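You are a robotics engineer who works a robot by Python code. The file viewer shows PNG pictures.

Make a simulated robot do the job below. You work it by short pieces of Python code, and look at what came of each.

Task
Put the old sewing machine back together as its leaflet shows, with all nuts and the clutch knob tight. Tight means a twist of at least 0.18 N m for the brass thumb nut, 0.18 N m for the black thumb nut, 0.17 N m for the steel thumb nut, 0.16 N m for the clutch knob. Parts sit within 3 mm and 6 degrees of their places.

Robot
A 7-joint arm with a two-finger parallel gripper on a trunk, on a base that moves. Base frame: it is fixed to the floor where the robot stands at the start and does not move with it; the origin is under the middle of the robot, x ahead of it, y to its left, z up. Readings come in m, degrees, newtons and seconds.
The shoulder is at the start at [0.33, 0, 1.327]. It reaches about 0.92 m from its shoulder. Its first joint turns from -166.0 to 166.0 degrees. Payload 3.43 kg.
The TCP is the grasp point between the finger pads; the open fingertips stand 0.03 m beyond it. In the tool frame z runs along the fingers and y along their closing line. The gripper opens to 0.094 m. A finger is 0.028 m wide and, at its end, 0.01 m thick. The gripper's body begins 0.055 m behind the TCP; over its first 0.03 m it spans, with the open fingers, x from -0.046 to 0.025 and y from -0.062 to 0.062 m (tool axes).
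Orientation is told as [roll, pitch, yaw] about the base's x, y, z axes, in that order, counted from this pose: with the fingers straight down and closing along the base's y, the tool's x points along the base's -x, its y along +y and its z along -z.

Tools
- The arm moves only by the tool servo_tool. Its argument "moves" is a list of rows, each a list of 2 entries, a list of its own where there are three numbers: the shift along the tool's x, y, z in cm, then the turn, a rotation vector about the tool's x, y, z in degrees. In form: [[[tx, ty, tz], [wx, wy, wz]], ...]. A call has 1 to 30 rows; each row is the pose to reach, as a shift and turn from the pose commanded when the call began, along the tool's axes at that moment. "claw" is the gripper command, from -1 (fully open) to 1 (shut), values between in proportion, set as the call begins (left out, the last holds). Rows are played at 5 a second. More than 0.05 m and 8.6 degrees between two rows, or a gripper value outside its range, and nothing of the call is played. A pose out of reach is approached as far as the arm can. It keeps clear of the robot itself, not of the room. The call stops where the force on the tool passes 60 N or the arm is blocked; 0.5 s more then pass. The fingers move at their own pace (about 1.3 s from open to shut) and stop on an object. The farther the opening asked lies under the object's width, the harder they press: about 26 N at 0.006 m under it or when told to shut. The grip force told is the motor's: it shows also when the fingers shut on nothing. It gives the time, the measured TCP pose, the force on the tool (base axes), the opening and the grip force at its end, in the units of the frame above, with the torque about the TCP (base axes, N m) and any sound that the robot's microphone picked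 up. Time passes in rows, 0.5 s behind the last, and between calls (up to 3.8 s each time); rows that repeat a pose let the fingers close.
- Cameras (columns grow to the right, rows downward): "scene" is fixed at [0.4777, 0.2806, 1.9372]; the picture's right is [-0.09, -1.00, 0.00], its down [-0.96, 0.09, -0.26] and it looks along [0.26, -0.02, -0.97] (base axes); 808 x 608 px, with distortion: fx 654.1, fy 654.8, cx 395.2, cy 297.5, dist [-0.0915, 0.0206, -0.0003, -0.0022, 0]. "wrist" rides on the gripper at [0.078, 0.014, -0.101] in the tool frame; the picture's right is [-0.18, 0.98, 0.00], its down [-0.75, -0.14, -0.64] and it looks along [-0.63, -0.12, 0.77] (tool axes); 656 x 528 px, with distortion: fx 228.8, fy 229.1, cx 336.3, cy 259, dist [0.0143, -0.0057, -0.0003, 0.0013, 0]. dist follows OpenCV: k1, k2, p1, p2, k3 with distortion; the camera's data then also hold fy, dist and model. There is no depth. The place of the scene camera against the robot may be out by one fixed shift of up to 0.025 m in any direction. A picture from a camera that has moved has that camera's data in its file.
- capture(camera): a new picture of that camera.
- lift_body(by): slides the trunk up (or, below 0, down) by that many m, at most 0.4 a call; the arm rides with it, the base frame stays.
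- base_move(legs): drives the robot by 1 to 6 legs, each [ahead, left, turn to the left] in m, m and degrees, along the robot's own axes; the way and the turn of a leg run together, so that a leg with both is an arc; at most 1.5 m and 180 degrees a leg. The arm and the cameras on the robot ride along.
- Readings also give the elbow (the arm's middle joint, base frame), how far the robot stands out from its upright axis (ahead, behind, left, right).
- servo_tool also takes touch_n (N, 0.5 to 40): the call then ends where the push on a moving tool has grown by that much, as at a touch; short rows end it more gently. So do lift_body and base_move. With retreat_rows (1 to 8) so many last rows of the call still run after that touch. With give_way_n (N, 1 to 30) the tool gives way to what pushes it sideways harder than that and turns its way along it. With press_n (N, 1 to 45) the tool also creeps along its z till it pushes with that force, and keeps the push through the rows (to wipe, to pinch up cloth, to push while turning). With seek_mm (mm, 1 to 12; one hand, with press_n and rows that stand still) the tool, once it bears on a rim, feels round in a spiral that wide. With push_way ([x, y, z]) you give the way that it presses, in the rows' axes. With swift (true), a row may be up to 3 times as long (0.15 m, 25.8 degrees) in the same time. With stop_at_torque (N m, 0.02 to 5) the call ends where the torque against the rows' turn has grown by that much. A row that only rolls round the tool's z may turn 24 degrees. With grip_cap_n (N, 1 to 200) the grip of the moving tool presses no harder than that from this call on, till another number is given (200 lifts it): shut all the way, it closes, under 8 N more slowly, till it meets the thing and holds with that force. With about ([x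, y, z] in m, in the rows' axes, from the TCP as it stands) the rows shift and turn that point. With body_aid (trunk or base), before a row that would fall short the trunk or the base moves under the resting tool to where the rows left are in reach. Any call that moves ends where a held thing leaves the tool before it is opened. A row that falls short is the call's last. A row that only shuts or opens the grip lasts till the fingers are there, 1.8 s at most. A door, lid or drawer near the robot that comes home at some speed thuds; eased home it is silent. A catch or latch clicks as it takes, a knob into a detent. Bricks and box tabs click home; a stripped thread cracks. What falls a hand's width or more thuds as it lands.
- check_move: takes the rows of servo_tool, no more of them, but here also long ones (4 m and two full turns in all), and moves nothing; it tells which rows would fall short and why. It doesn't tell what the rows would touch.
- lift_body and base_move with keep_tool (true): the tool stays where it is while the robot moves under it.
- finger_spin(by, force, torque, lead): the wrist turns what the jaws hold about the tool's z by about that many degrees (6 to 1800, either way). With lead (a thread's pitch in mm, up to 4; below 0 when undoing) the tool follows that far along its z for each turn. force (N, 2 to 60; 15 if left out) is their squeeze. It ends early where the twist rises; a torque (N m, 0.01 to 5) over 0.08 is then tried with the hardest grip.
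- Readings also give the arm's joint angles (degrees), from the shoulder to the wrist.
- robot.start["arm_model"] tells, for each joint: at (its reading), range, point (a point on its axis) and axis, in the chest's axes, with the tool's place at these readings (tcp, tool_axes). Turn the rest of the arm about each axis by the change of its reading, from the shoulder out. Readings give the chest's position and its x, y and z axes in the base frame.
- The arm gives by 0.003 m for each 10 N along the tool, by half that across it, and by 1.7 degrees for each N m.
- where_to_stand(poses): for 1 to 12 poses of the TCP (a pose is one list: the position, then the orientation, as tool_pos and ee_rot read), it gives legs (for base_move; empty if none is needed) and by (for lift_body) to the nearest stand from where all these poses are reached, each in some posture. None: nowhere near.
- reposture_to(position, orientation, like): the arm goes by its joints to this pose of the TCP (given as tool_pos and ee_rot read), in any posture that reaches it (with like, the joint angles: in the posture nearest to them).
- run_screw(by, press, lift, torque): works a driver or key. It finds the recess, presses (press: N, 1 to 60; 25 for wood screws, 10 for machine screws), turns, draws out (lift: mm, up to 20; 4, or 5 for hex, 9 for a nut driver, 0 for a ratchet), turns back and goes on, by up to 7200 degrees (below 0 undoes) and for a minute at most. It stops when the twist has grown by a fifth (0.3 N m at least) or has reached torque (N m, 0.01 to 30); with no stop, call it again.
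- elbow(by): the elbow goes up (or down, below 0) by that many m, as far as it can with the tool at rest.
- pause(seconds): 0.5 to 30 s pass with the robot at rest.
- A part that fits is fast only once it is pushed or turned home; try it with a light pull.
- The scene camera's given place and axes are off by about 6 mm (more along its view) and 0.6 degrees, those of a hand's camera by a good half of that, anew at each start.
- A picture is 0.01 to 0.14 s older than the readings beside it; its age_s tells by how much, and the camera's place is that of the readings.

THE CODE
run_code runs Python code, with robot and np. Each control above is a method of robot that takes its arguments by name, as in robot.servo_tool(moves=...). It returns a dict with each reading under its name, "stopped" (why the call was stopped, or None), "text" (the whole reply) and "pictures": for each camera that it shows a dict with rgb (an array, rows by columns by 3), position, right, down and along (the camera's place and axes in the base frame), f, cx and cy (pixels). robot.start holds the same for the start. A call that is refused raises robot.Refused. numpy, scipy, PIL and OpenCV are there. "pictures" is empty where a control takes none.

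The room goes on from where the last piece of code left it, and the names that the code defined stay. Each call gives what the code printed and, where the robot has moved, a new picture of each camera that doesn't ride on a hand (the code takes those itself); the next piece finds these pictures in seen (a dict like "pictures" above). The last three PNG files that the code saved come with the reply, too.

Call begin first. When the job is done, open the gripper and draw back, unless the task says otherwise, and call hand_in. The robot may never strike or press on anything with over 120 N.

Request:
begin()

```text
The code runs in /workdir/runs/start0.
time_s: 0.0
tool_pos: [0.6442, -0.2633, 1.132]
ee_rot: [0.1, 0.0, -0.1]
contact_force: [0.1, -0.5, -0.6]
moment: [0.02, 0.04, 0.01]
finger_gap: 0.0939
grip_force: 0.0
joint angles: [-14.6, 80.4, 80.5, 110.2, -84.1, -102.2, -94.1]
elbow: [0.694, 0.0592, 1.2715]
trunk travel left (down, up): [-0.522, 0.088]
robot x, y, heading: [-0.0056, 0.0006, -0.0]
stands out: [0.78, 0.45, 0.29, 0.325]
chest position: [0.3292, 0.0, 1.3264]
chest axes: [[1.0, 0.0, -0.0002], [0.0, 1.0, 0.0], [0.0002, 0.0, 1.0]]
at 0 s; pictures: scene
```

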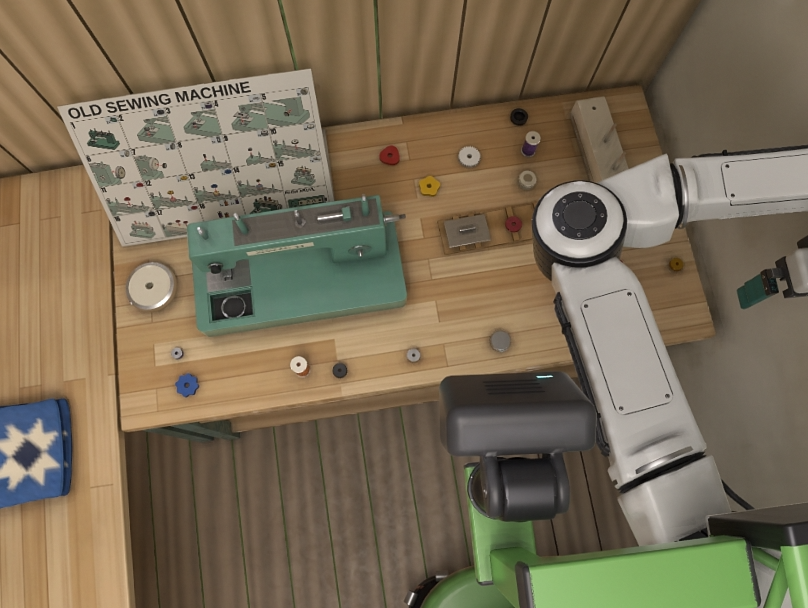

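```python
print(robot.start.keys())
for k,v in robot.start.items():
    if k!='pictures': print(k, v)
p=robot.start['pictures']['scene']
print({k:v for k,v in p.items() if k!='rgb'})
from PIL import Image
import cv2
def save(img,name,box=None,scale=1):
    im=Image.fromarray(img)
    if box: im=im.crop(box)
    if scale!=1: im=im.resize((int(im.width*scale),int(im.height*scale)),Image.LANCZOS)
    im.save(name)
save(p['rgb'],'a.png',(50,60,350,260),4)
save(p['rgb'],'b.png',(100,170,430,420),4)
save(p['rgb'],'c.png',(360,70,720,380),3.5)
import os; print(os.getcwd(), os.listdir('.'))
```

```text
dict_keys(['stopped', 'text', 'time_s', 'tool_pos', 'ee_rot', 'contact_force', 'moment', 'finger_gap', 'grip_force', 'joint angles', 'elbow', 'trunk travel left (down, up)', 'robot x, y, heading', 'stands out', 'chest position', 'chest axes', 'pictures', 'arm_model'])
stopped None
text time_s: 0.0
tool_pos: [0.6442, -0.2633, 1.132]
ee_rot: [0.1, 0.0, -0.1]
contact_force: [0.1, -0.5, -0.6]
moment: [0.02, 0.04, 0.01]
finger_gap: 0.0939
grip_force: 0.0
joint angles: [-14.6, 80.4, 80.5, 110.2, -84.1, -102.2, -94.1]
elbow: [0.694, 0.0592, 1.2715]
trunk travel left (down, up): [-0.522, 0.088]
robot x, y, heading: [-0.0056, 0.0006, -0.0]
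stands out: [0.78, 0.45, 0.29, 0.325]
chest position: [0.3292, 0.0, 1.3264]
chest axes: [[1.0, 0.0, -0.0002], [0.0, 1.0, 0.0], [0.0002, 0.0, 1.0]]
time_s 0.0
tool_pos [0.6442, -0.2633, 1.132]
ee_rot [0.1, 0.0, -0.1]
contact_force [0.1, -0.5, -0.6]
moment [0.02, 0.04, 0.01]
finger_gap 0.0939
grip_force 0.0
joint angles [-14.6, 80.4, 80.5, 110.2, -84.1, -102.2, -94.1]
elbow [0.694, 0.0592, 1.2715]
trunk travel left (down, up) [-0.522, 0.088]
robot x, y, heading [-0.0056, 0.0006, -0.0]
stands out [0.78, 0.45, 0.29, 0.325]
chest position [0.3292, 0.0, 1.3264]
chest axes [[1.0, 0.0, -0.0002], [0.0, 1.0, 0.0], [0.0002, 0.0, 1.0]]
arm_model {'at': [-14.6, 80.42, 80.46, 110.16, -84.13, -102.17, -94.14], 'range': [[-164.0, 164.0], [-66.0, 124.0], [-147.0, 147.0], [2.0, 147.0], [-164.0, 164.0], [-115.0, 115.0], [-172.0, 172.0]], 'point': [[-0.0003, 0.0, 0.1003], [-0.0003, 0.0, 0.0003], [0.1059, 0.0277, -0.0182], [0.3641, 0.0567, -0.0553], [0.3938, -0.0495, -0.0368], [0.3136, -0.2629, 0.0103], [0.3136, -0.2629, -0.0597]], 'axis': [[0.0002, 0.0, -1.0], [0.2521, -0.9677, 0.0001], [0.9542, 0.2486, -0.1663], [-0.1169, -0.2017, -0.9724], [-0.0704, -0.975, 0.2107], [-0.9974, 0.072, -0.0002], [0.0002, 0.0, -1.0]], 'slides': [False, False, False, False, False, False, False], 'tcp': [0.3137, -0.2629, -0.1947], 'tool_axes': [[-1.0, -0.0002, -0.0002], [-0.0002, 1.0, 0.0], [0.0002, 0.0, -1.0]]}
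{'position': array([0.4777, 0.2806, 1.9372]), 'right': array([-0.0916, -0.9958,  0.    ]), 'down': array([-0.9615,  0.0885, -0.2603]), 'along': array([ 0.2592, -0.0238, -0.9655]), 'f': 654.1, 'cx': 395.2, 'cy': 297.5, 'fy': 654.8, 'dist': array([-0.0915,  0.0206, -0.0003, -0.0022,  0.    ]), 'model': 'radial', 'age_s': 0.026}
/workdir/runs/start0 ['now.json', '.link', '.new', 'a.png', '.mark', 'c.png', '.shown', 'printed.txt', 'pics', 'b.png']
at 0 s; pictures: a.png, b.png, c.png
```

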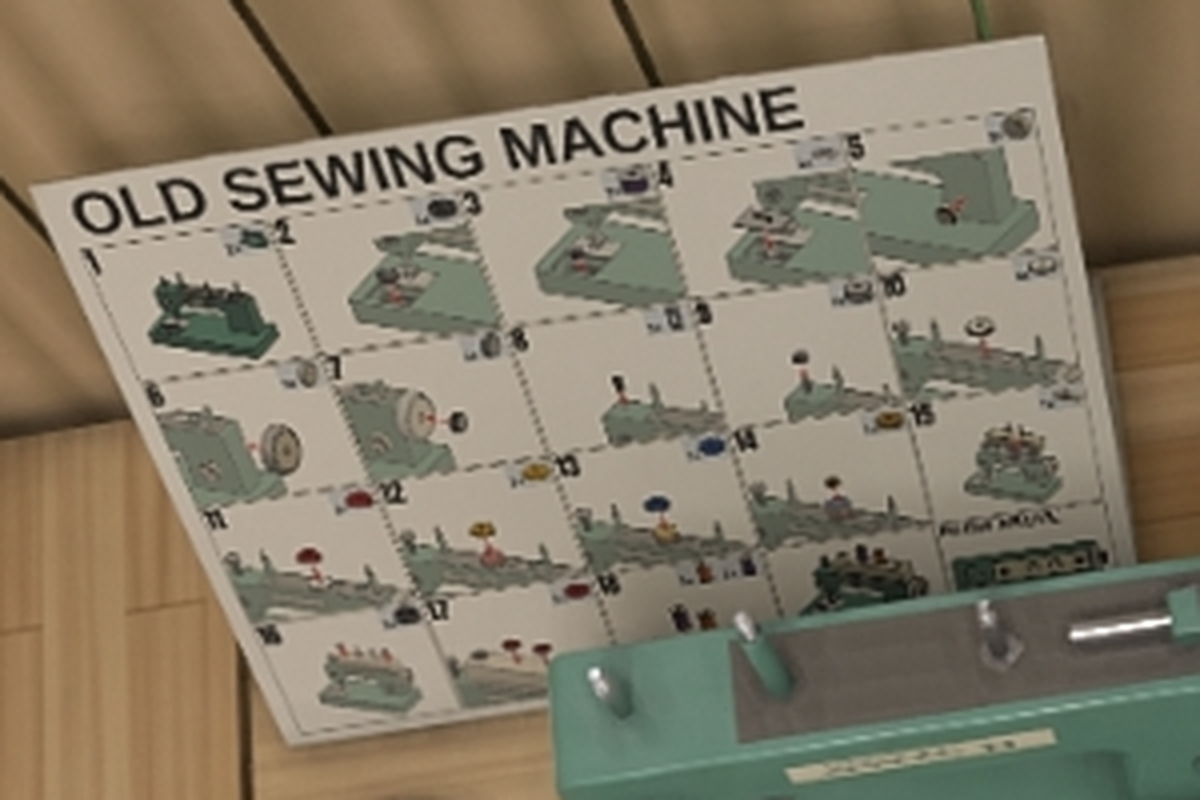

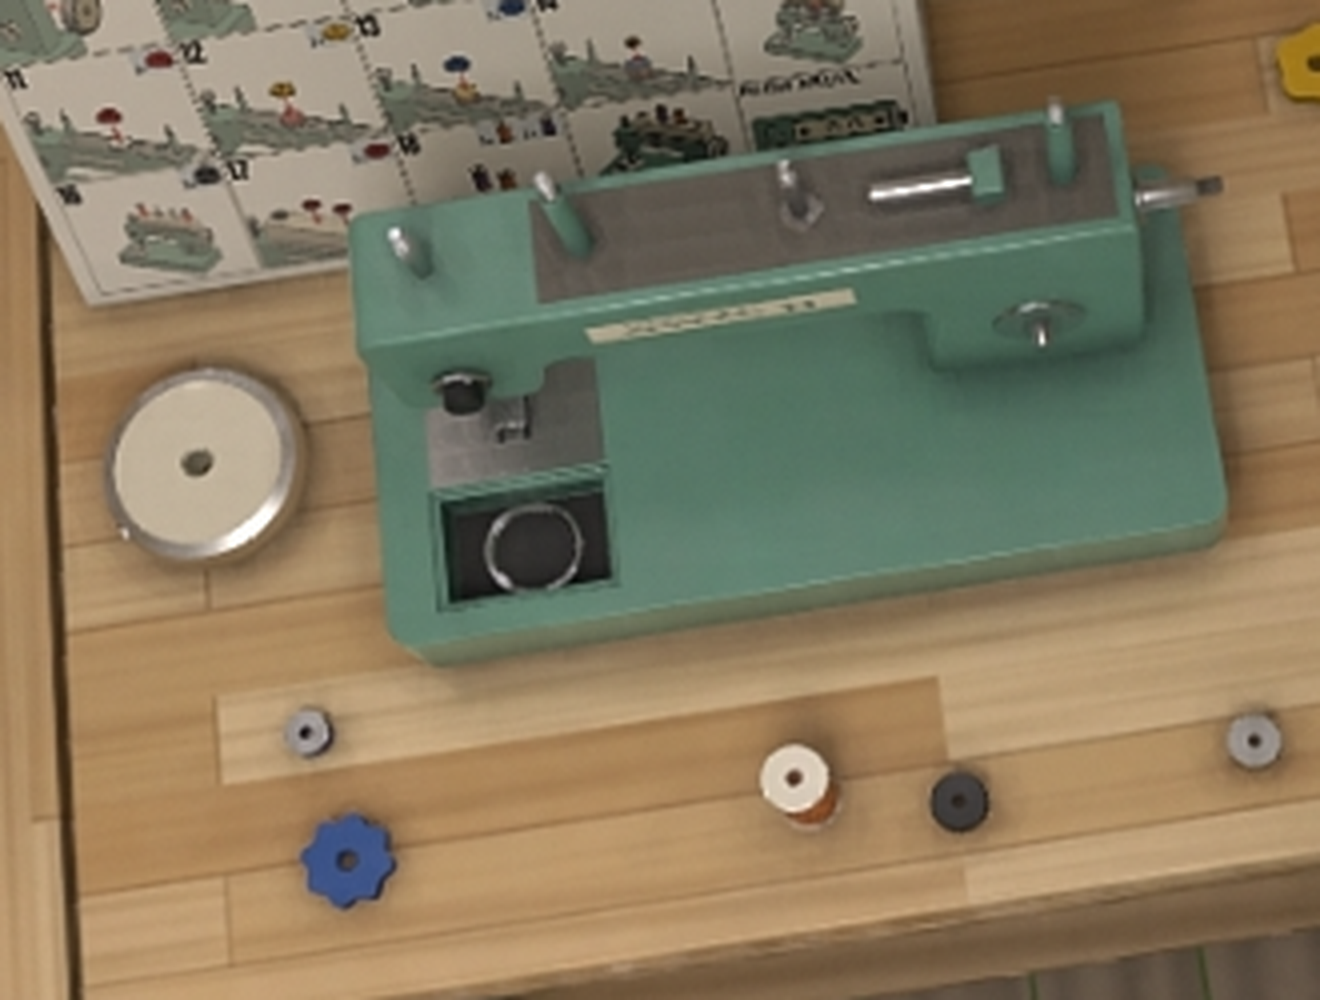

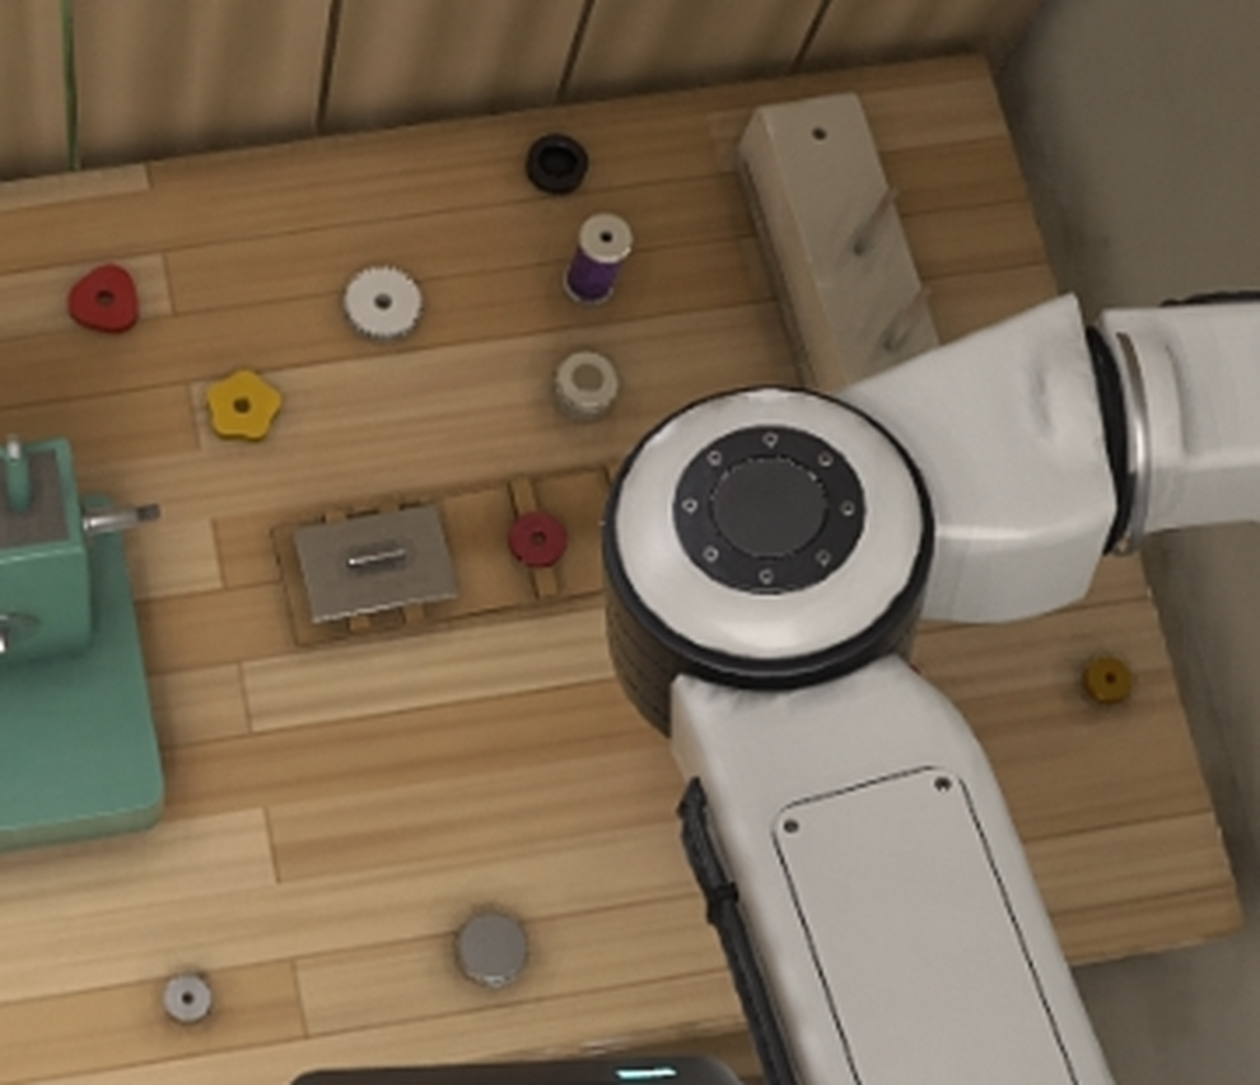

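```python
from scipy.spatial.transform import Rotation as Rot
import json
R0=np.diag([-1.,1,-1])
def rpy2R(r): return Rot.from_euler('xyz',r,degrees=True).as_matrix()@R0
def R2rpy(R): return Rot.from_matrix(R@R0).as_euler('xyz',degrees=True)
def K_of(p):
    return np.array([[p['f'],0,p['cx']],[0,p.get('fy',p['f']),p['cy']],[0,0,1.]])
def Rc_of(p):
    M=np.array([p['right'],p['down'],p['along']],float)
    u,s,vt=np.linalg.svd(M); return u@vt
def ray(p,u,v):
    xy=cv2.undistortPoints(np.array([[[u,v]]],float),K_of(p),np.array(p['dist'],float))[0,0]
    d=Rc_of(p).T@np.array([xy[0],xy[1],1.]); return np.array(p['position'],float),d/np.linalg.norm(d)
def onz(p,u,v,z):
    o,d=ray(p,u,v); return o+d*(z-o[2])/d[2]
def proj(p,X):
    X=np.atleast_2d(np.array(X,float))
    Xc=(Rc_of(p)@(X-p['position']).T).T
    uv,_=cv2.projectPoints(Xc,np.zeros(3),np.zeros(3),K_of(p),np.array(p['dist'],float))
    return uv[:,0,:].squeeze()
def tri(obs):
    A=np.zeros((3,3));b=np.zeros(3)
    for p,u,v in obs:
        o,d=ray(p,u,v);M=np.eye(3)-np.outer(d,d);A+=M;b+=M@o
    X=np.linalg.solve(A,b)
    return X,[np.round(proj(p,X)-[u,v],1) for p,u,v in obs]
r=robot.capture(camera='wrist')
print(r['text']); print(r.keys())
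w=r['pictures']['wrist']; print({k:v for k,v in w.items() if k!='rgb'})
save(w['rgb'],'a.png',scale=2)
print(os.listdir('pics'))
```

```text
taken
dict_keys(['stopped', 'text', 'taken', 'pictures'])
{'position': array([ 0.5685, -0.2487,  1.2336]), 'right': array([ 1.850e-01,  9.827e-01, -5.000e-04]), 'down': array([ 0.7539, -0.1415,  0.6416]), 'along': array([ 0.6305, -0.1192, -0.7671]), 'f': 228.8, 'cx': 336.3, 'cy': 259.0, 'fy': 229.1, 'dist': array([ 0.0143, -0.0057, -0.0003,  0.0013,  0.    ]), 'model': 'radial', 'age_s': 0.047}
['001_scene.png', '000_scene.png', '000_wrist.json', '000_scene.json', '000_wrist.png', '002_wrist.png', '002_wrist.json', '001_scene.json']
at 0 s; pictures: a.png
```

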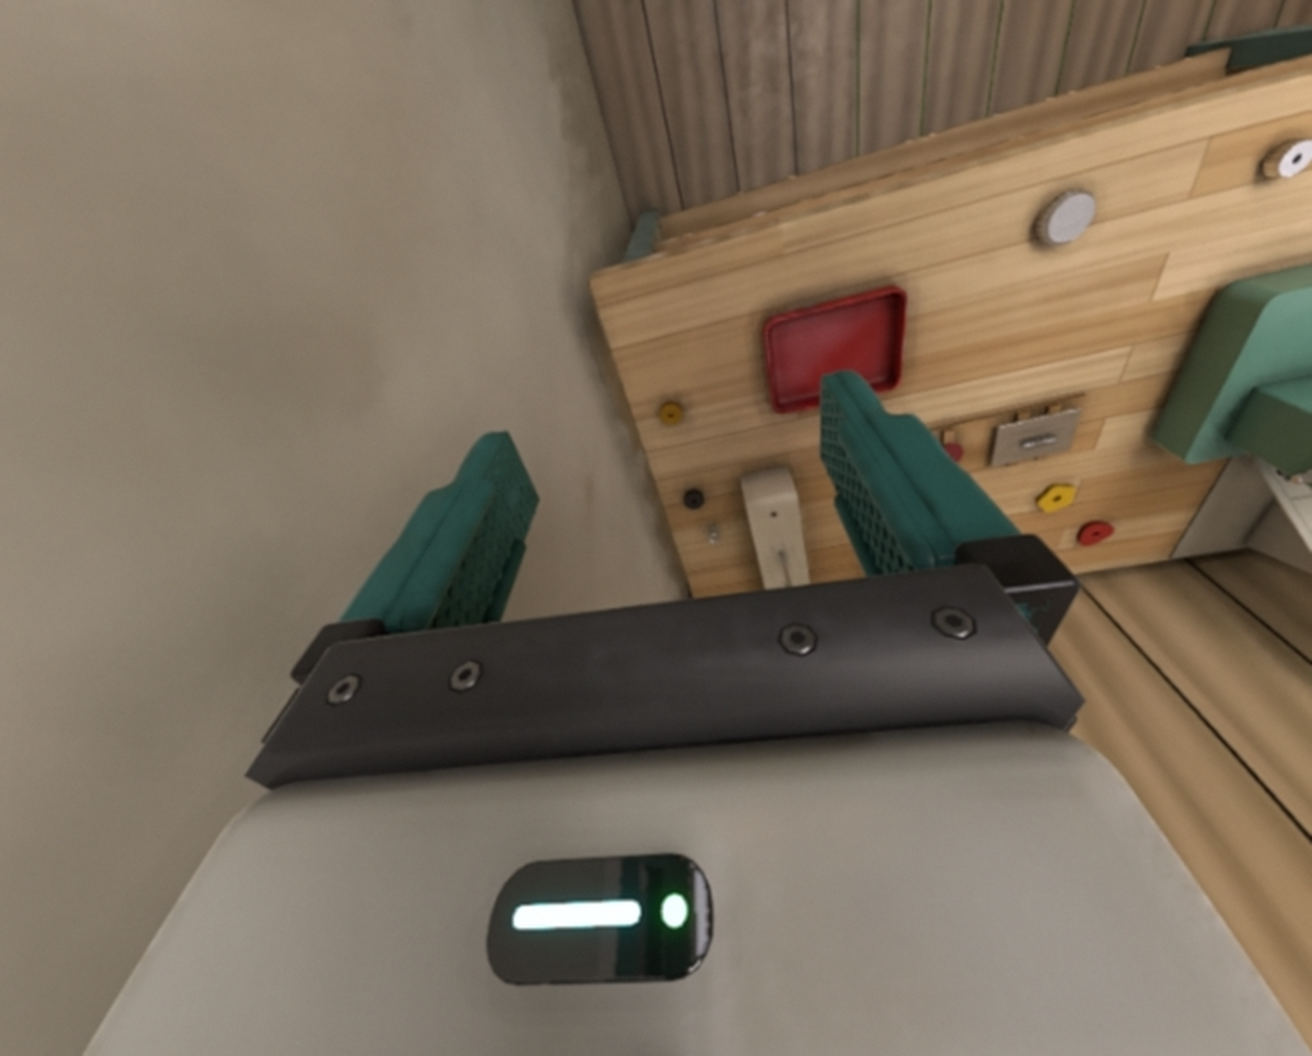

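```python
S0=robot.start['pictures']['scene']
for n,a,b in [('brass',(676.5,264),(335,206)),('grayknob',(500.5,341),(535,107.5)),('yellow',(429,186),(528,248.5)),('red',(390,155),(547.5,266.5)),('corner',(714.5,333),(295.5,137.5)),('steel',(413.5,355),(648,79.5))]:
    print(n,tri([(S0,*a),(w,*b)]))
```

```text
brass (array([ 0.81128194, -0.29842388,  0.74984563]), [array([-0.5,  1.1]), array([-0.3,  0.9])])
grayknob (array([0.68768991, 0.06892307, 0.77175362]), [array([0. , 2.1]), array([-0.7,  2.6])])
yellow (array([1.01076505, 0.16526534, 0.76399892]), [array([-0. ,  0.1]), array([-0. ,  0.1])])
red (array([1.08358924, 0.23497216, 0.76647819]), [array([ 0.1, -0.1]), array([ 0.1, -0.1])])
corner (array([ 0.6635123 , -0.34532751,  0.74986151]), [array([0.3, 4.1]), array([0.9, 4.5])])
steel (array([0.67735847, 0.22908909, 0.77518454]), [array([0.1, 1.5]), array([-0.8,  2. ])])
at 0 s; pictures: none, as the robot has not moved
```

```python
for n,a,z in [('wheel',(149,285),.775),('bobbin?',(176.5,353),.76),('blue',(187,385),.76),('orange',(298.5,364.5),.79),('darkgray',(339.5,370),.765),('steel',(413.5,355),.765),('grayknob',(500.5,341),.77),('red',(390,155),.76),('yellow',(429,186),.76),('white',(469.5,156),.76),('black',(519,116),.765),('purple',(533,137.5),.79),('cream',(527.5,178),.77),('plate',(467,230),.77),('redfelt',(513.5,224),.77),('cover1',(594,108),.78),('brass',(676.5,264),.76),
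 ('tblNL',(122,430),.75),('tblNR',(714.5,333),.75),('tblFR',(641,86),.75),('leafBL',(122,246),.75),('bedNL',(199,332),.79),('bedNR',(406,301),.79),('bedFR',(393,210),.79),('armFL',(188,224),.92),('armNL',(190,257),.92),('armNR',(384,227),.92),('armFR',(380,195),.92),('leafTL',(58,106),1.0),('leafTR',(311,69),1.0)]:
    print(n,np.round(onz(S0,*a,z),3))
```

```text
wheel [0.856 0.708 0.775]
bobbin? [0.725 0.661 0.76 ]
blue [0.665 0.643 0.76 ]
orange [0.679 0.434 0.79 ]
darkgray [0.667 0.364 0.765]
steel [0.682 0.228 0.765]
grayknob [0.692 0.068 0.77 ]
red [1.087 0.235 0.76 ]
yellow [1.013 0.165 0.76 ]
white [1.07  0.077 0.76 ]
black [ 1.149 -0.034  0.765]
purple [ 1.085 -0.048  0.79 ]
cream [ 1.008 -0.029  0.77 ]
plate [0.911 0.103 0.77 ]
redfelt [0.915 0.013 0.77 ]
cover1 [ 1.147 -0.186  0.78 ]
brass [ 0.81  -0.295  0.76 ]
tblNL [0.594 0.767 0.75 ]
tblNR [ 0.671 -0.346  0.75 ]
tblFR [ 1.209 -0.309  0.75 ]
leafBL [0.948 0.772 0.75 ]
bedNL [0.754 0.61  0.79 ]
bedNR [0.777 0.233 0.79 ]
bedFR [0.956 0.241 0.79 ]
armFL [0.909 0.589 0.92 ]
armNL [0.851 0.586 0.92 ]
armNR [0.873 0.263 0.92 ]
armFR [0.931 0.265 0.92 ]
leafTL [1.108 0.785 1.   ]
leafTR [1.133 0.36  1.   ]
at 0 s; pictures: none, as the robot has not moved
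```

```python
class St: pass
st=St(); st.r=robot.start
def upd(r):
    if 'tool_pos' in r: st.r=r
    return r
def P(): return np.array(st.r['tool_pos'],float)
def RR(): return rpy2R(st.r['ee_rot'])
def brief(r=None):
    r=r or st.r
    s=f"t={r.get('time_s')} pos={r.get('tool_pos')} rot={r.get('ee_rot')} F={r.get('contact_force')} M={r.get('moment')} gap={r.get('finger_gap')} grip={r.get('grip_force')} J={r.get('joint angles')} elb={r.get('elbow')}"
    if r.get('stopped'): s+=' STOP:'+str(r['stopped'])
    known={'stopped','text','time_s','tool_pos','ee_rot','contact_force','moment','finger_gap','grip_force','joint angles','elbow','trunk travel left (down, up)','robot x, y, heading','stands out','chest position','chest axes','pictures','arm_model'}
    for k in r:
        if k not in known: s+=f' | {k}: {r[k]}'
    print(s)
def rows_to(pos,R,step=0.04,astep=7.5,p0=None,Ra=None,nmin=1):
    p0=P() if p0 is None else p0; Ra=RR() if Ra is None else Ra
    d=Ra.T@(np.array(pos,float)-p0); rv=Rot.from_matrix(Ra.T@R).as_rotvec(degrees=True)
    n=int(max(nmin,np.ceil(np.linalg.norm(d)/step),np.ceil(np.linalg.norm(rv)/astep)))
    return [[list(map(float,d*100*i/n)),list(map(float,rv*i/n))] for i in range(1,n+1)]
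def chk(pos,R):
    rows=rows_to(pos,R,step=0.1,astep=20)
    r=robot.check_move(moves=rows); print(r['text']); return r
chk([0.7,-0.1,1.132],rpy2R([0,0,0]))
for ps in ([[0.9,0.45,0.95,0,0,0]],[[1.15,-0.034,0.77,0,0,0]],[[0.81,-0.295,0.77,0,0,0]],[[0.85,0.7,0.77,0,0,0]],[[0.9,0.2,0.87,90,0,0]],[[0.84,0.3,0.83,0,-90,0]]):
    print(ps,robot.where_to_stand(poses=ps)['text'])
```

```text
every row is in reach
[[0.9, 0.45, 0.95, 0, 0, 0]] legs: [[0.15, 0.15, 0.0]]
by: 0.0
[[1.15, -0.034, 0.77, 0, 0, 0]] legs: [[0.3, 0.0, 0.0]]
by: -0.1
[[0.81, -0.295, 0.77, 0, 0, 0]] legs: [[0.075, 0.0, 0.0]]
by: -0.1
[[0.85, 0.7, 0.77, 0, 0, 0]] legs: [[0.225, 0.3, 0.0]]
by: -0.1
[[0.9, 0.2, 0.87, 90, 0, 0]] legs: [[0.075, 0.0, 0.0]]
by: -0.2
[[0.84, 0.3, 0.83, 0, -90, 0]] legs: []
by: -0.2
at 0 s; pictures: scene
```

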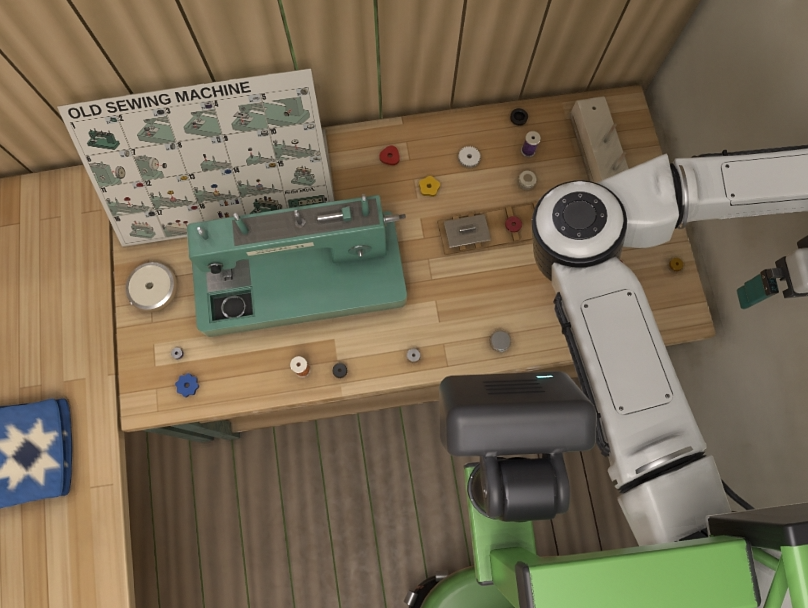

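```python
pics={}
def cap(name,scale=2,show='a.png',box=None):
    r=robot.capture(camera='wrist'); p=r['pictures']['wrist']; p['tcp']=P(); p['R']=RR(); pics[name]=p
    if show: save(p['rgb'],show,box,scale)
    return p
def servo(rows,**kw):
    return upd(robot.servo_tool(moves=rows,**kw))
def goto(pos,R=None,step=0.04,astep=7.5,check=True,fix=False,quiet=False,**kw):
    R=RR() if R is None else R
    if np.ndim(R)==1: R=rpy2R(R)
    if check:
        c=robot.check_move(moves=rows_to(pos,R,step=0.1,astep=20))
        if 'every row is in reach' not in c['text']:
            raise RuntimeError('unreachable: '+c['text'])
    while True:
        rows=rows_to(pos,R,step,astep)
        r=servo(rows[:30],**kw)
        if len(rows)<=30 or r['stopped']: break
    if not quiet or r['stopped']: brief(r)
    return r
goto([0.8,-0.15,1.05],[0,0,0])
cap('o1')
```

```text
t=2.5 pos=[0.7992, -0.1503, 1.0515] rot=[0.1, 0.0, -0.1] F=[0.2, -0.6, -0.5] M=[0.0, 0.01, -0.04] gap=0.0939 grip=0.1 J=[-30.3, 78.6, 88.8, 91.5, -78.7, -91.5, -60.9] elb=[0.6653, 0.1497, 1.2562] | joints allow a turn about the tool's z of: [230.0, -120.0]
at 2 s; pictures: scene, a.png
```

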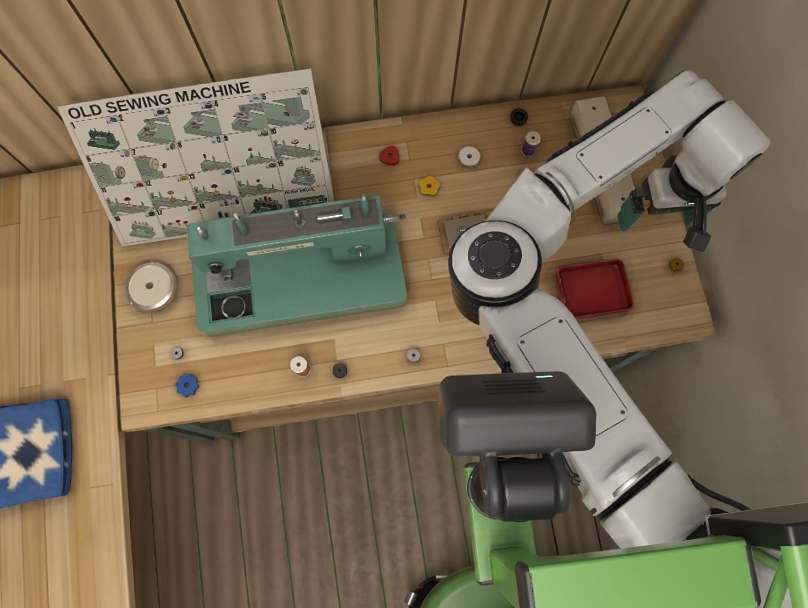

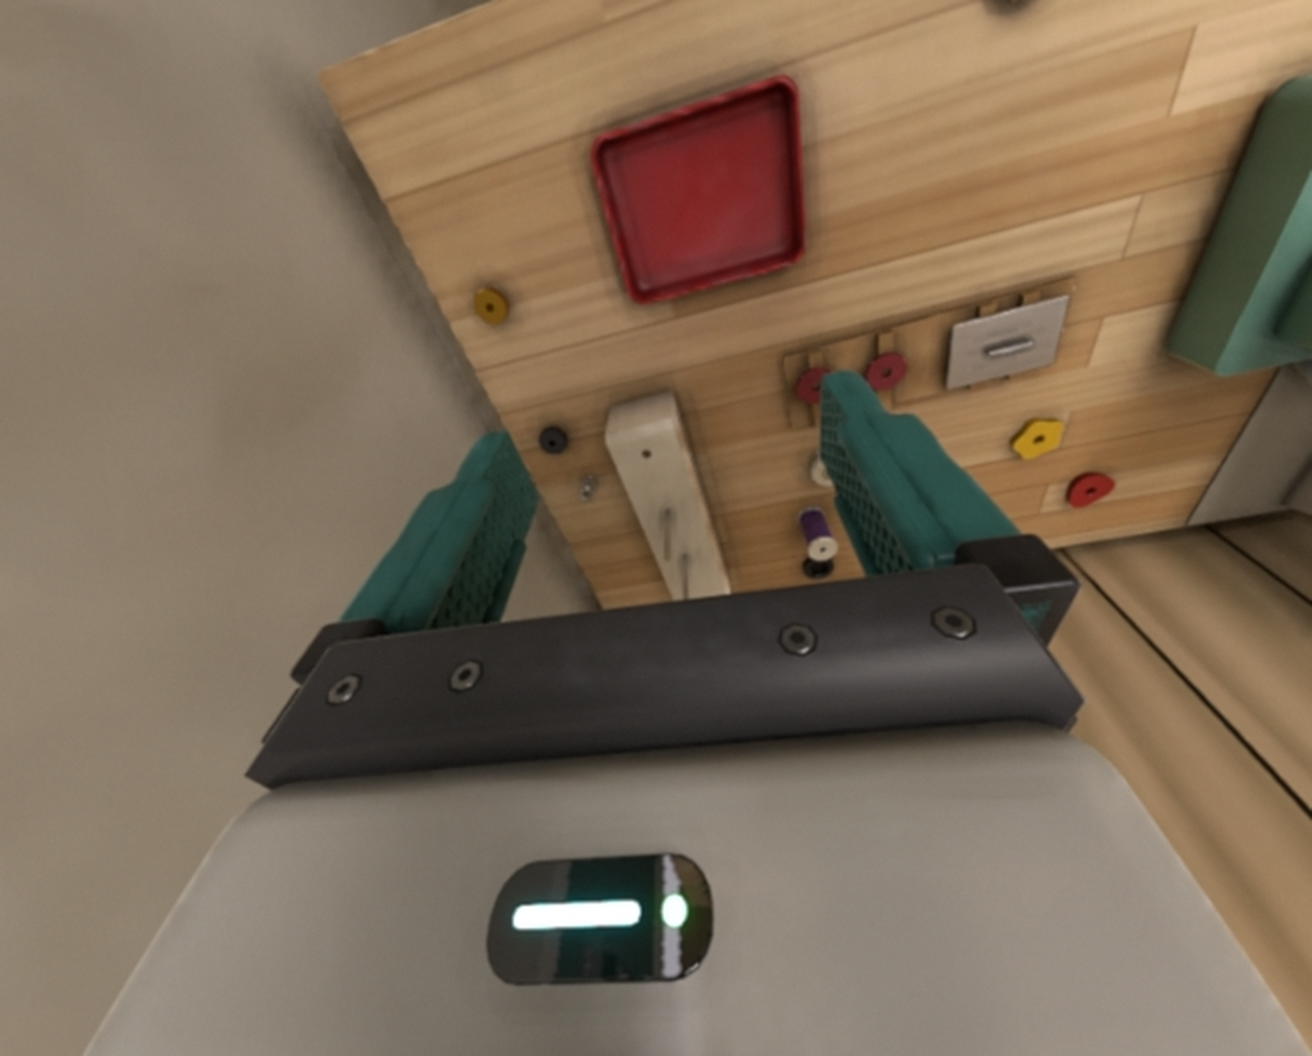

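```python
goto([0.68,-0.05,1.1],[0,0,0])
r=upd(robot.base_move(legs=[[0.0,0.33,0],[0.15,0,0]])); print(r['text'])
cap('o2')
```

```text
t=4.0 pos=[0.6792, -0.049, 1.0976] rot=[0.0, -0.1, -0.1] F=[-0.2, -0.5, -1.0] M=[0.01, 0.03, -0.02] gap=0.0939 grip=0.1 J=[-52.0, 81.1, 87.7, 121.4, -83.4, -96.4, -68.9] elb=[0.5875, 0.2651, 1.2693] | joints allow a turn about the tool's z of: [70.0, -100.0]
time_s: 8.0
tool_pos: [0.8292, 0.2796, 1.0988]
ee_rot: [0.1, 0.0, -0.2]
contact_force: [0.2, -0.4, -1.0]
moment: [0.0, -0.03, 0.01]
finger_gap: 0.0939
grip_force: 0.0
joint angles: [-51.9, 81.1, 87.8, 121.2, -83.6, -96.5, -68.8]
elbow: [0.7394, 0.5928, 1.2691]
trunk travel left (down, up): [-0.521, 0.089]
robot x, y, heading: [0.1514, 0.3305, 0.1]
stands out: [0.786, 0.45, 0.338, 0.317]
chest position: [0.4816, 0.3292, 1.3265]
chest axes: [[1.0, -0.0021, 0.0], [0.0021, 1.0, -0.0001], [0.0, 0.0001, 1.0]]
at 8 s; pictures: scene, a.png
```

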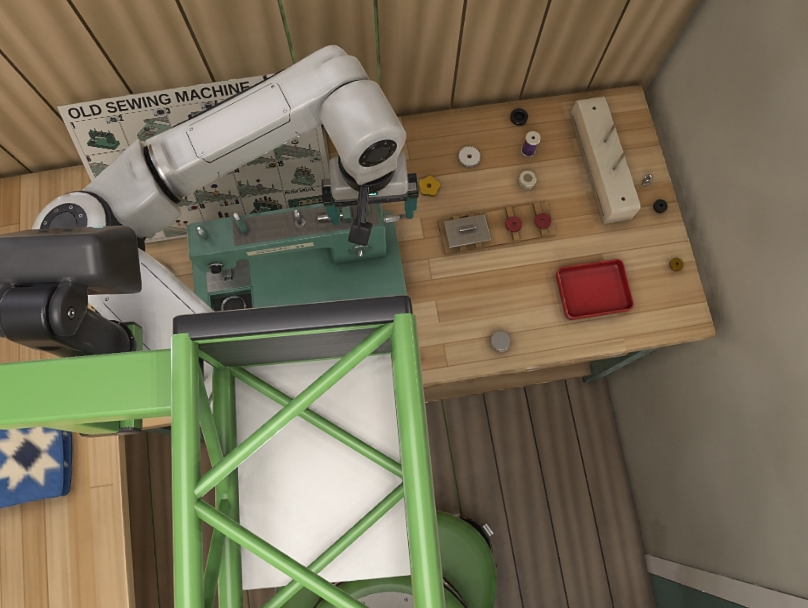

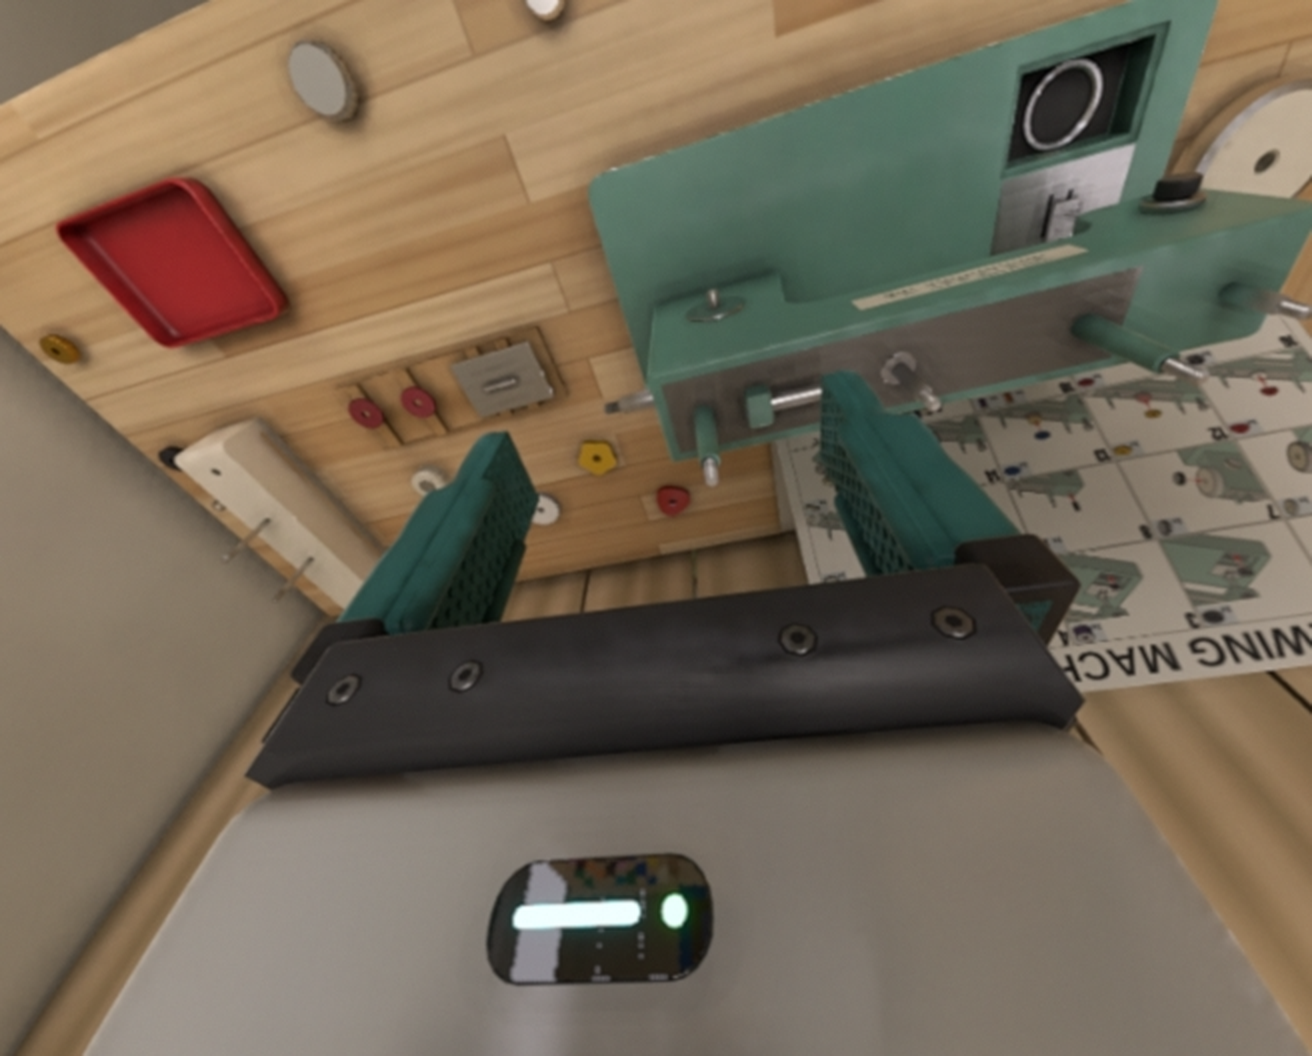

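```python
w=pics['o2']
for n,a,b in [('armNR',(384,226),(647,383)),('armFR',(379,195),(672,461)),('postR',(363.7,196),(711,478)),('postL',(236,214),(1195,372)),('cam',(296,211.5),(933,403)),('pres',(199.5,229),(1305,310)),('shaft',(405,216),(606,407)),('dial',(360.5,255),(712,290)),('hook',(233,307),(1063,104)),('wheel',(149,285.5),(1266,161)),('red',(390,155),(673,501)),('leafG',(165,90),(1148,652)),('leaf_red11',(139.5,185),(1240,428)),('leaf_blue',(227.5,171.5),(1015,470)),('leaf_yel',(184,178),(1124,450))]:
    X,e=tri([(S0,*a),(w,b[0]/2,b[1]/2)]); print(n,np.round(X,4),e)
```

```text
armNR [0.8493 0.263  0.9749] [array([0.7, 2.4]), array([1.4, 3.6])]
armFR [0.9253 0.2634 0.9286] [array([1.9, 1. ]), array([2.3, 1. ])]
postR [0.9007 0.2893 0.9887] [array([1.3, 0.1]), array([1.8, 0.1])]
postL [0.8704 0.4866 1.0192] [array([-0.4,  3.8]), array([-2.8,  7.3])]
cam [0.8807 0.4    0.9885] [array([-0.7,  2.6]), array([-1.7,  4.2])]
pres [0.8647 0.5499 0.9905] [array([0. , 2.8]), array([-1.8,  5.5])]
shaft [0.8841 0.2253 0.9204] [array([0.9, 2.8]), array([1.6, 3.4])]
dial [0.8068 0.3024 0.9805] [array([ 1.1, -0. ]), array([ 1.9, -0.2])]
hook [0.7882 0.5427 0.8027] [array([1. , 1.6]), array([1. , 2.6])]
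wheel [0.8477 0.7022 0.7885] [array([0.4, 1.4]), array([-0.1,  2.2])]
red [1.082  0.2332 0.7669] [array([1. , 0.4]), array([0.9, 0.2])]
leafG [1.1316 0.6072 0.9845] [array([ 1.2, -1.6]), array([ 1.9, -1.4])]
leaf_red11 [1.0069 0.6884 0.8821] [array([-0.2,  0.9]), array([-0.6,  1.1])]
leaf_blue [1.0175 0.5311 0.8809] [array([-0.5,  1.1]), array([-0.8,  1.2])]
leaf_yel [1.0112 0.6081 0.8835] [array([-0.3,  1.2]), array([-0.8,  1.3])]
at 8 s; pictures: none, as the robot has not moved
```

```python
goto([0.86,0.45,1.12],[0,-10,0]); cap('o3',show='a.png')
goto([0.93,0.58,1.12],[0,-25,0]); cap('o4',show='b.png')
```

```text
t=10.0 pos=[0.8601, 0.4503, 1.119] rot=[0.0, -10.1, 0.2] F=[0.2, 0.0, 0.1] M=[0.01, -0.01, 0.04] gap=0.0939 grip=0.0 J=[-78.0, 80.8, 83.2, 119.2, -78.6, -92.6, -39.8] elb=[0.5931, 0.68, 1.2741] | joints allow a turn about the tool's z of: [10.0, -140.0]
t=11.4 pos=[0.9301, 0.5793, 1.1191] rot=[-0.1, -24.8, 0.0] F=[-0.3, 0.1, -0.2] M=[-0.01, -0.03, -0.03] gap=0.0939 grip=0.1 J=[-86.8, 77.1, 80.3, 103.8, -73.4, -78.2, -14.8] elb=[0.5367, 0.6861, 1.2506] | joints allow a turn about the tool's z of: [60.0, -180.0]
at 11 s; pictures: scene, a.png, b.png
```

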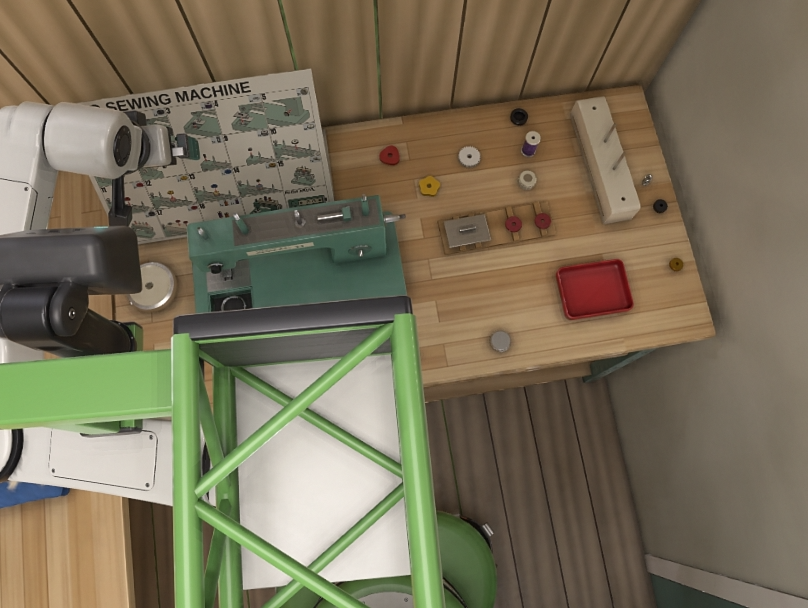

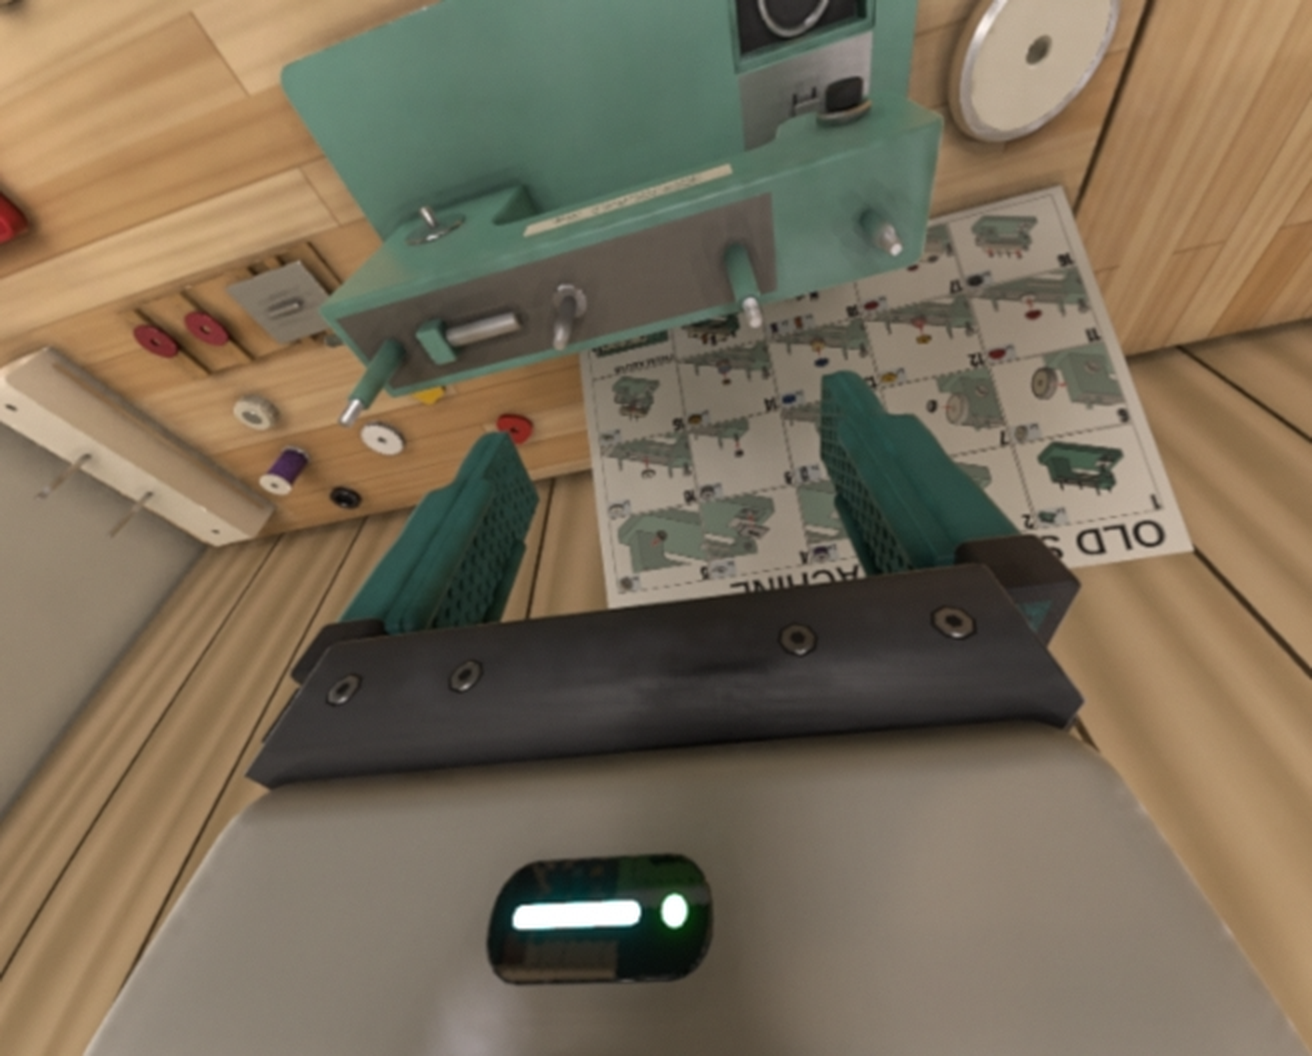

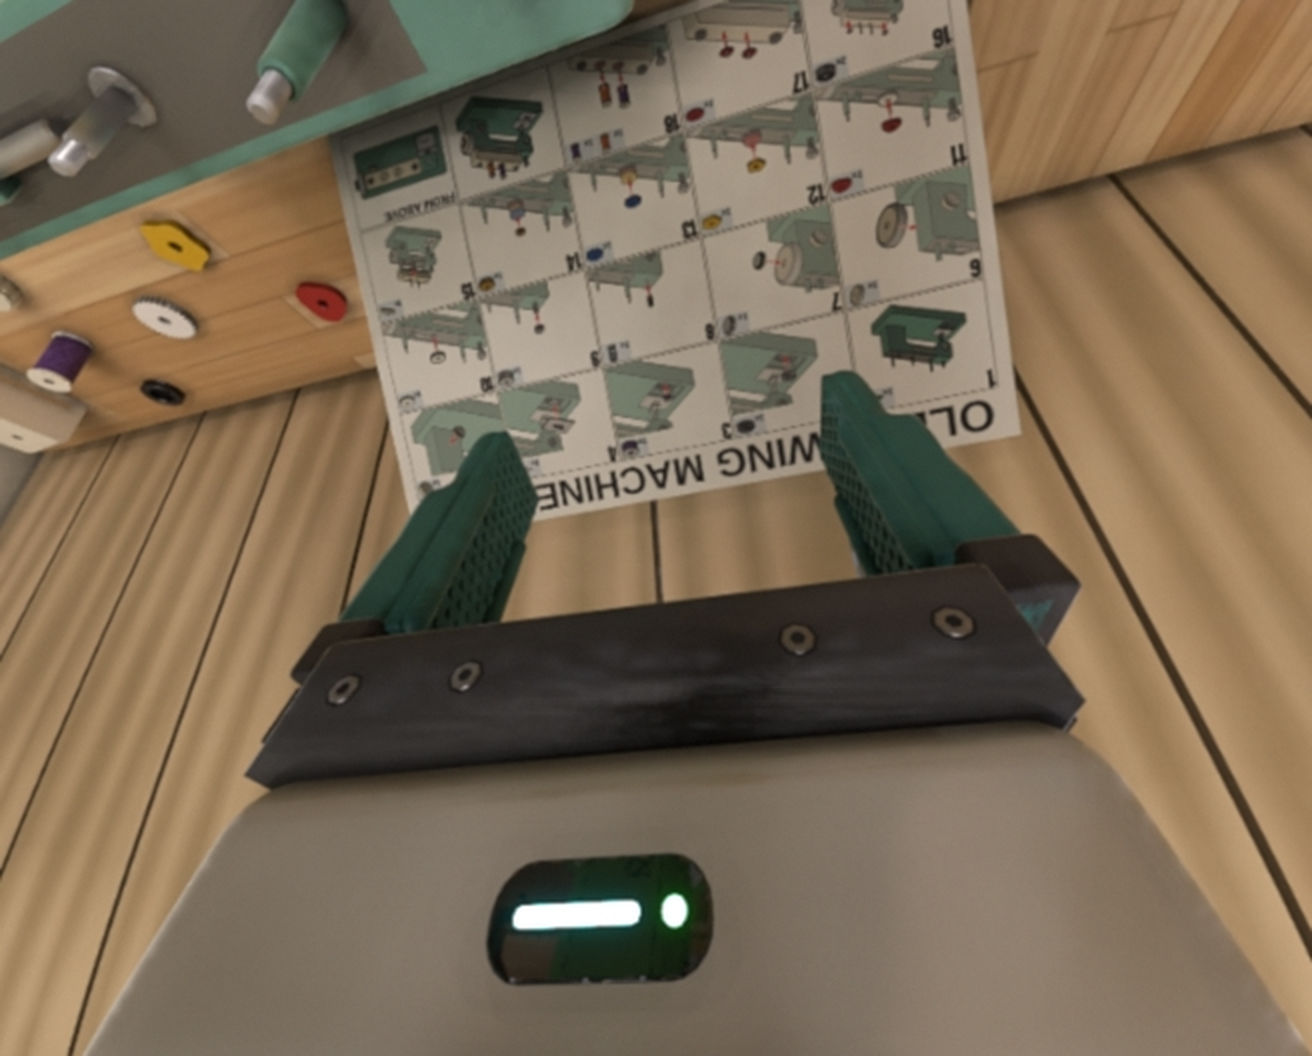

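```python
def T(name,*obs,s=2):
    o=[(pics[a] if isinstance(a,str) else a,(u+.5)/s-.5,(v+.5)/s-.5) for a,u,v in obs]
    X,e=tri(o); print(name,np.round(X,4),[list(x) for x in e]); return X
np.set_printoptions(suppress=True,precision=4,legacy='1.25') if hasattr(np,'set_printoptions') else None
T('postL',('o2',1197,373),('o3',752,318),('o4',262,106))
T('cam',('o2',933,403),('o3',560,342),('o4',65,160))
T('postR',('o2',711,478),('o3',346,419))
T('pres',('o3',895,247),('o2',1305,312))
T('armNR',('o2',647,383),('o3',321,311))
T('armFR',('o2',672,461),('o3',395,396))
T('dial',('o2',712,290),('o3',424,209))
T('red',('o2',673,501),('o3',514,428),('o4',322,302))
T('yellow',('o2',597,457),('o4',175,245))
T('white',('o2',541,509),('o3',381,439),('o4',164,318))
L=[]
L.append(T('l_red11',('o2',1240,428),('o3',997,353),('o4',841,185)))
L.append(T('l_blue',('o2',1015,470),('o3',789,399),('o4',597,255)))
L.append(T('l_yel',('o2',1124,450),('o3',889,378),('o4',711,222)))
L.append(T('l_TL',('o3',1192,551),('o4',1019,434)))
L.append(T('l_16',('o2',1197,359),('o3',975,281),('o4',826,71)))
L.append(T('l_3',('o2',1088,633),('o3',822,554),('o4',631,449)))
L=np.array(L); c=L.mean(0); n=np.linalg.svd(L-c)[2][2]; n*=np.sign(n[2]); print(c,n,(L-c)@n)
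Lc,Ln=c,n
```

```text
postL [0.8649 0.4868 1.0183] [[-0.7, 0.3], [0.8, -1.3], [-0.1, 1.9]]
cam [0.8712 0.3971 0.9948] [[-0.1, -1.0], [0.4, -0.9], [1.3, 3.2]]
postR [0.878  0.2881 1.0191] [[-0.0, -0.4], [0.1, 0.4]]
pres [0.8626 0.5528 0.9872] [[0.1, -0.4], [-0.1, 0.4]]
armNR [0.8543 0.2588 0.9481] [[-0.1, -1.4], [0.6, 1.6]]
armFR [0.911  0.2626 0.9465] [[-0.0, -0.3], [0.1, 0.3]]
dial [0.8353 0.304  0.8663] [[0.0, 0.4], [-0.1, -0.4]]
red [1.0765 0.2313 0.7688] [[-0.1, -0.7], [0.3, 0.1], [0.1, 0.8]]
yellow [1.0028 0.1599 0.7667] [[-0.0, -0.6], [0.4, 0.8]]
white [1.0587 0.0728 0.7693] [[-0.3, -0.6], [0.6, -0.4], [0.1, 1.3]]
l_red11 [1.006  0.6907 0.8794] [[0.0, -0.2], [0.1, -0.1], [-0.2, 0.6]]
l_blue [1.0149 0.5308 0.8804] [[-0.4, 0.0], [0.7, -0.4], [-0.4, 0.6]]
l_yel [1.0096 0.6095 0.8816] [[-0.0, -0.0], [0.2, -0.6], [-0.1, 0.9]]
l_TL [1.0888 0.7774 1.0258] [[-0.2, -0.7], [0.0, 0.8]]
l_16 [0.9731 0.689  0.8231] [[-0.1, 0.0], [0.5, -0.8], [-0.4, 1.3]]
l_3 [1.0782 0.5341 0.9971] [[-0.3, -0.1], [0.4, -0.6], [-0.2, 0.8]]
[1.0284 0.6386 0.9146] [-0.8655 -0.0301  0.5   ] [ 0.0002 -0.0021  0.0007 -0.0008  0.0006  0.0013]
at 11 s; pictures: none, as the robot has not moved
```

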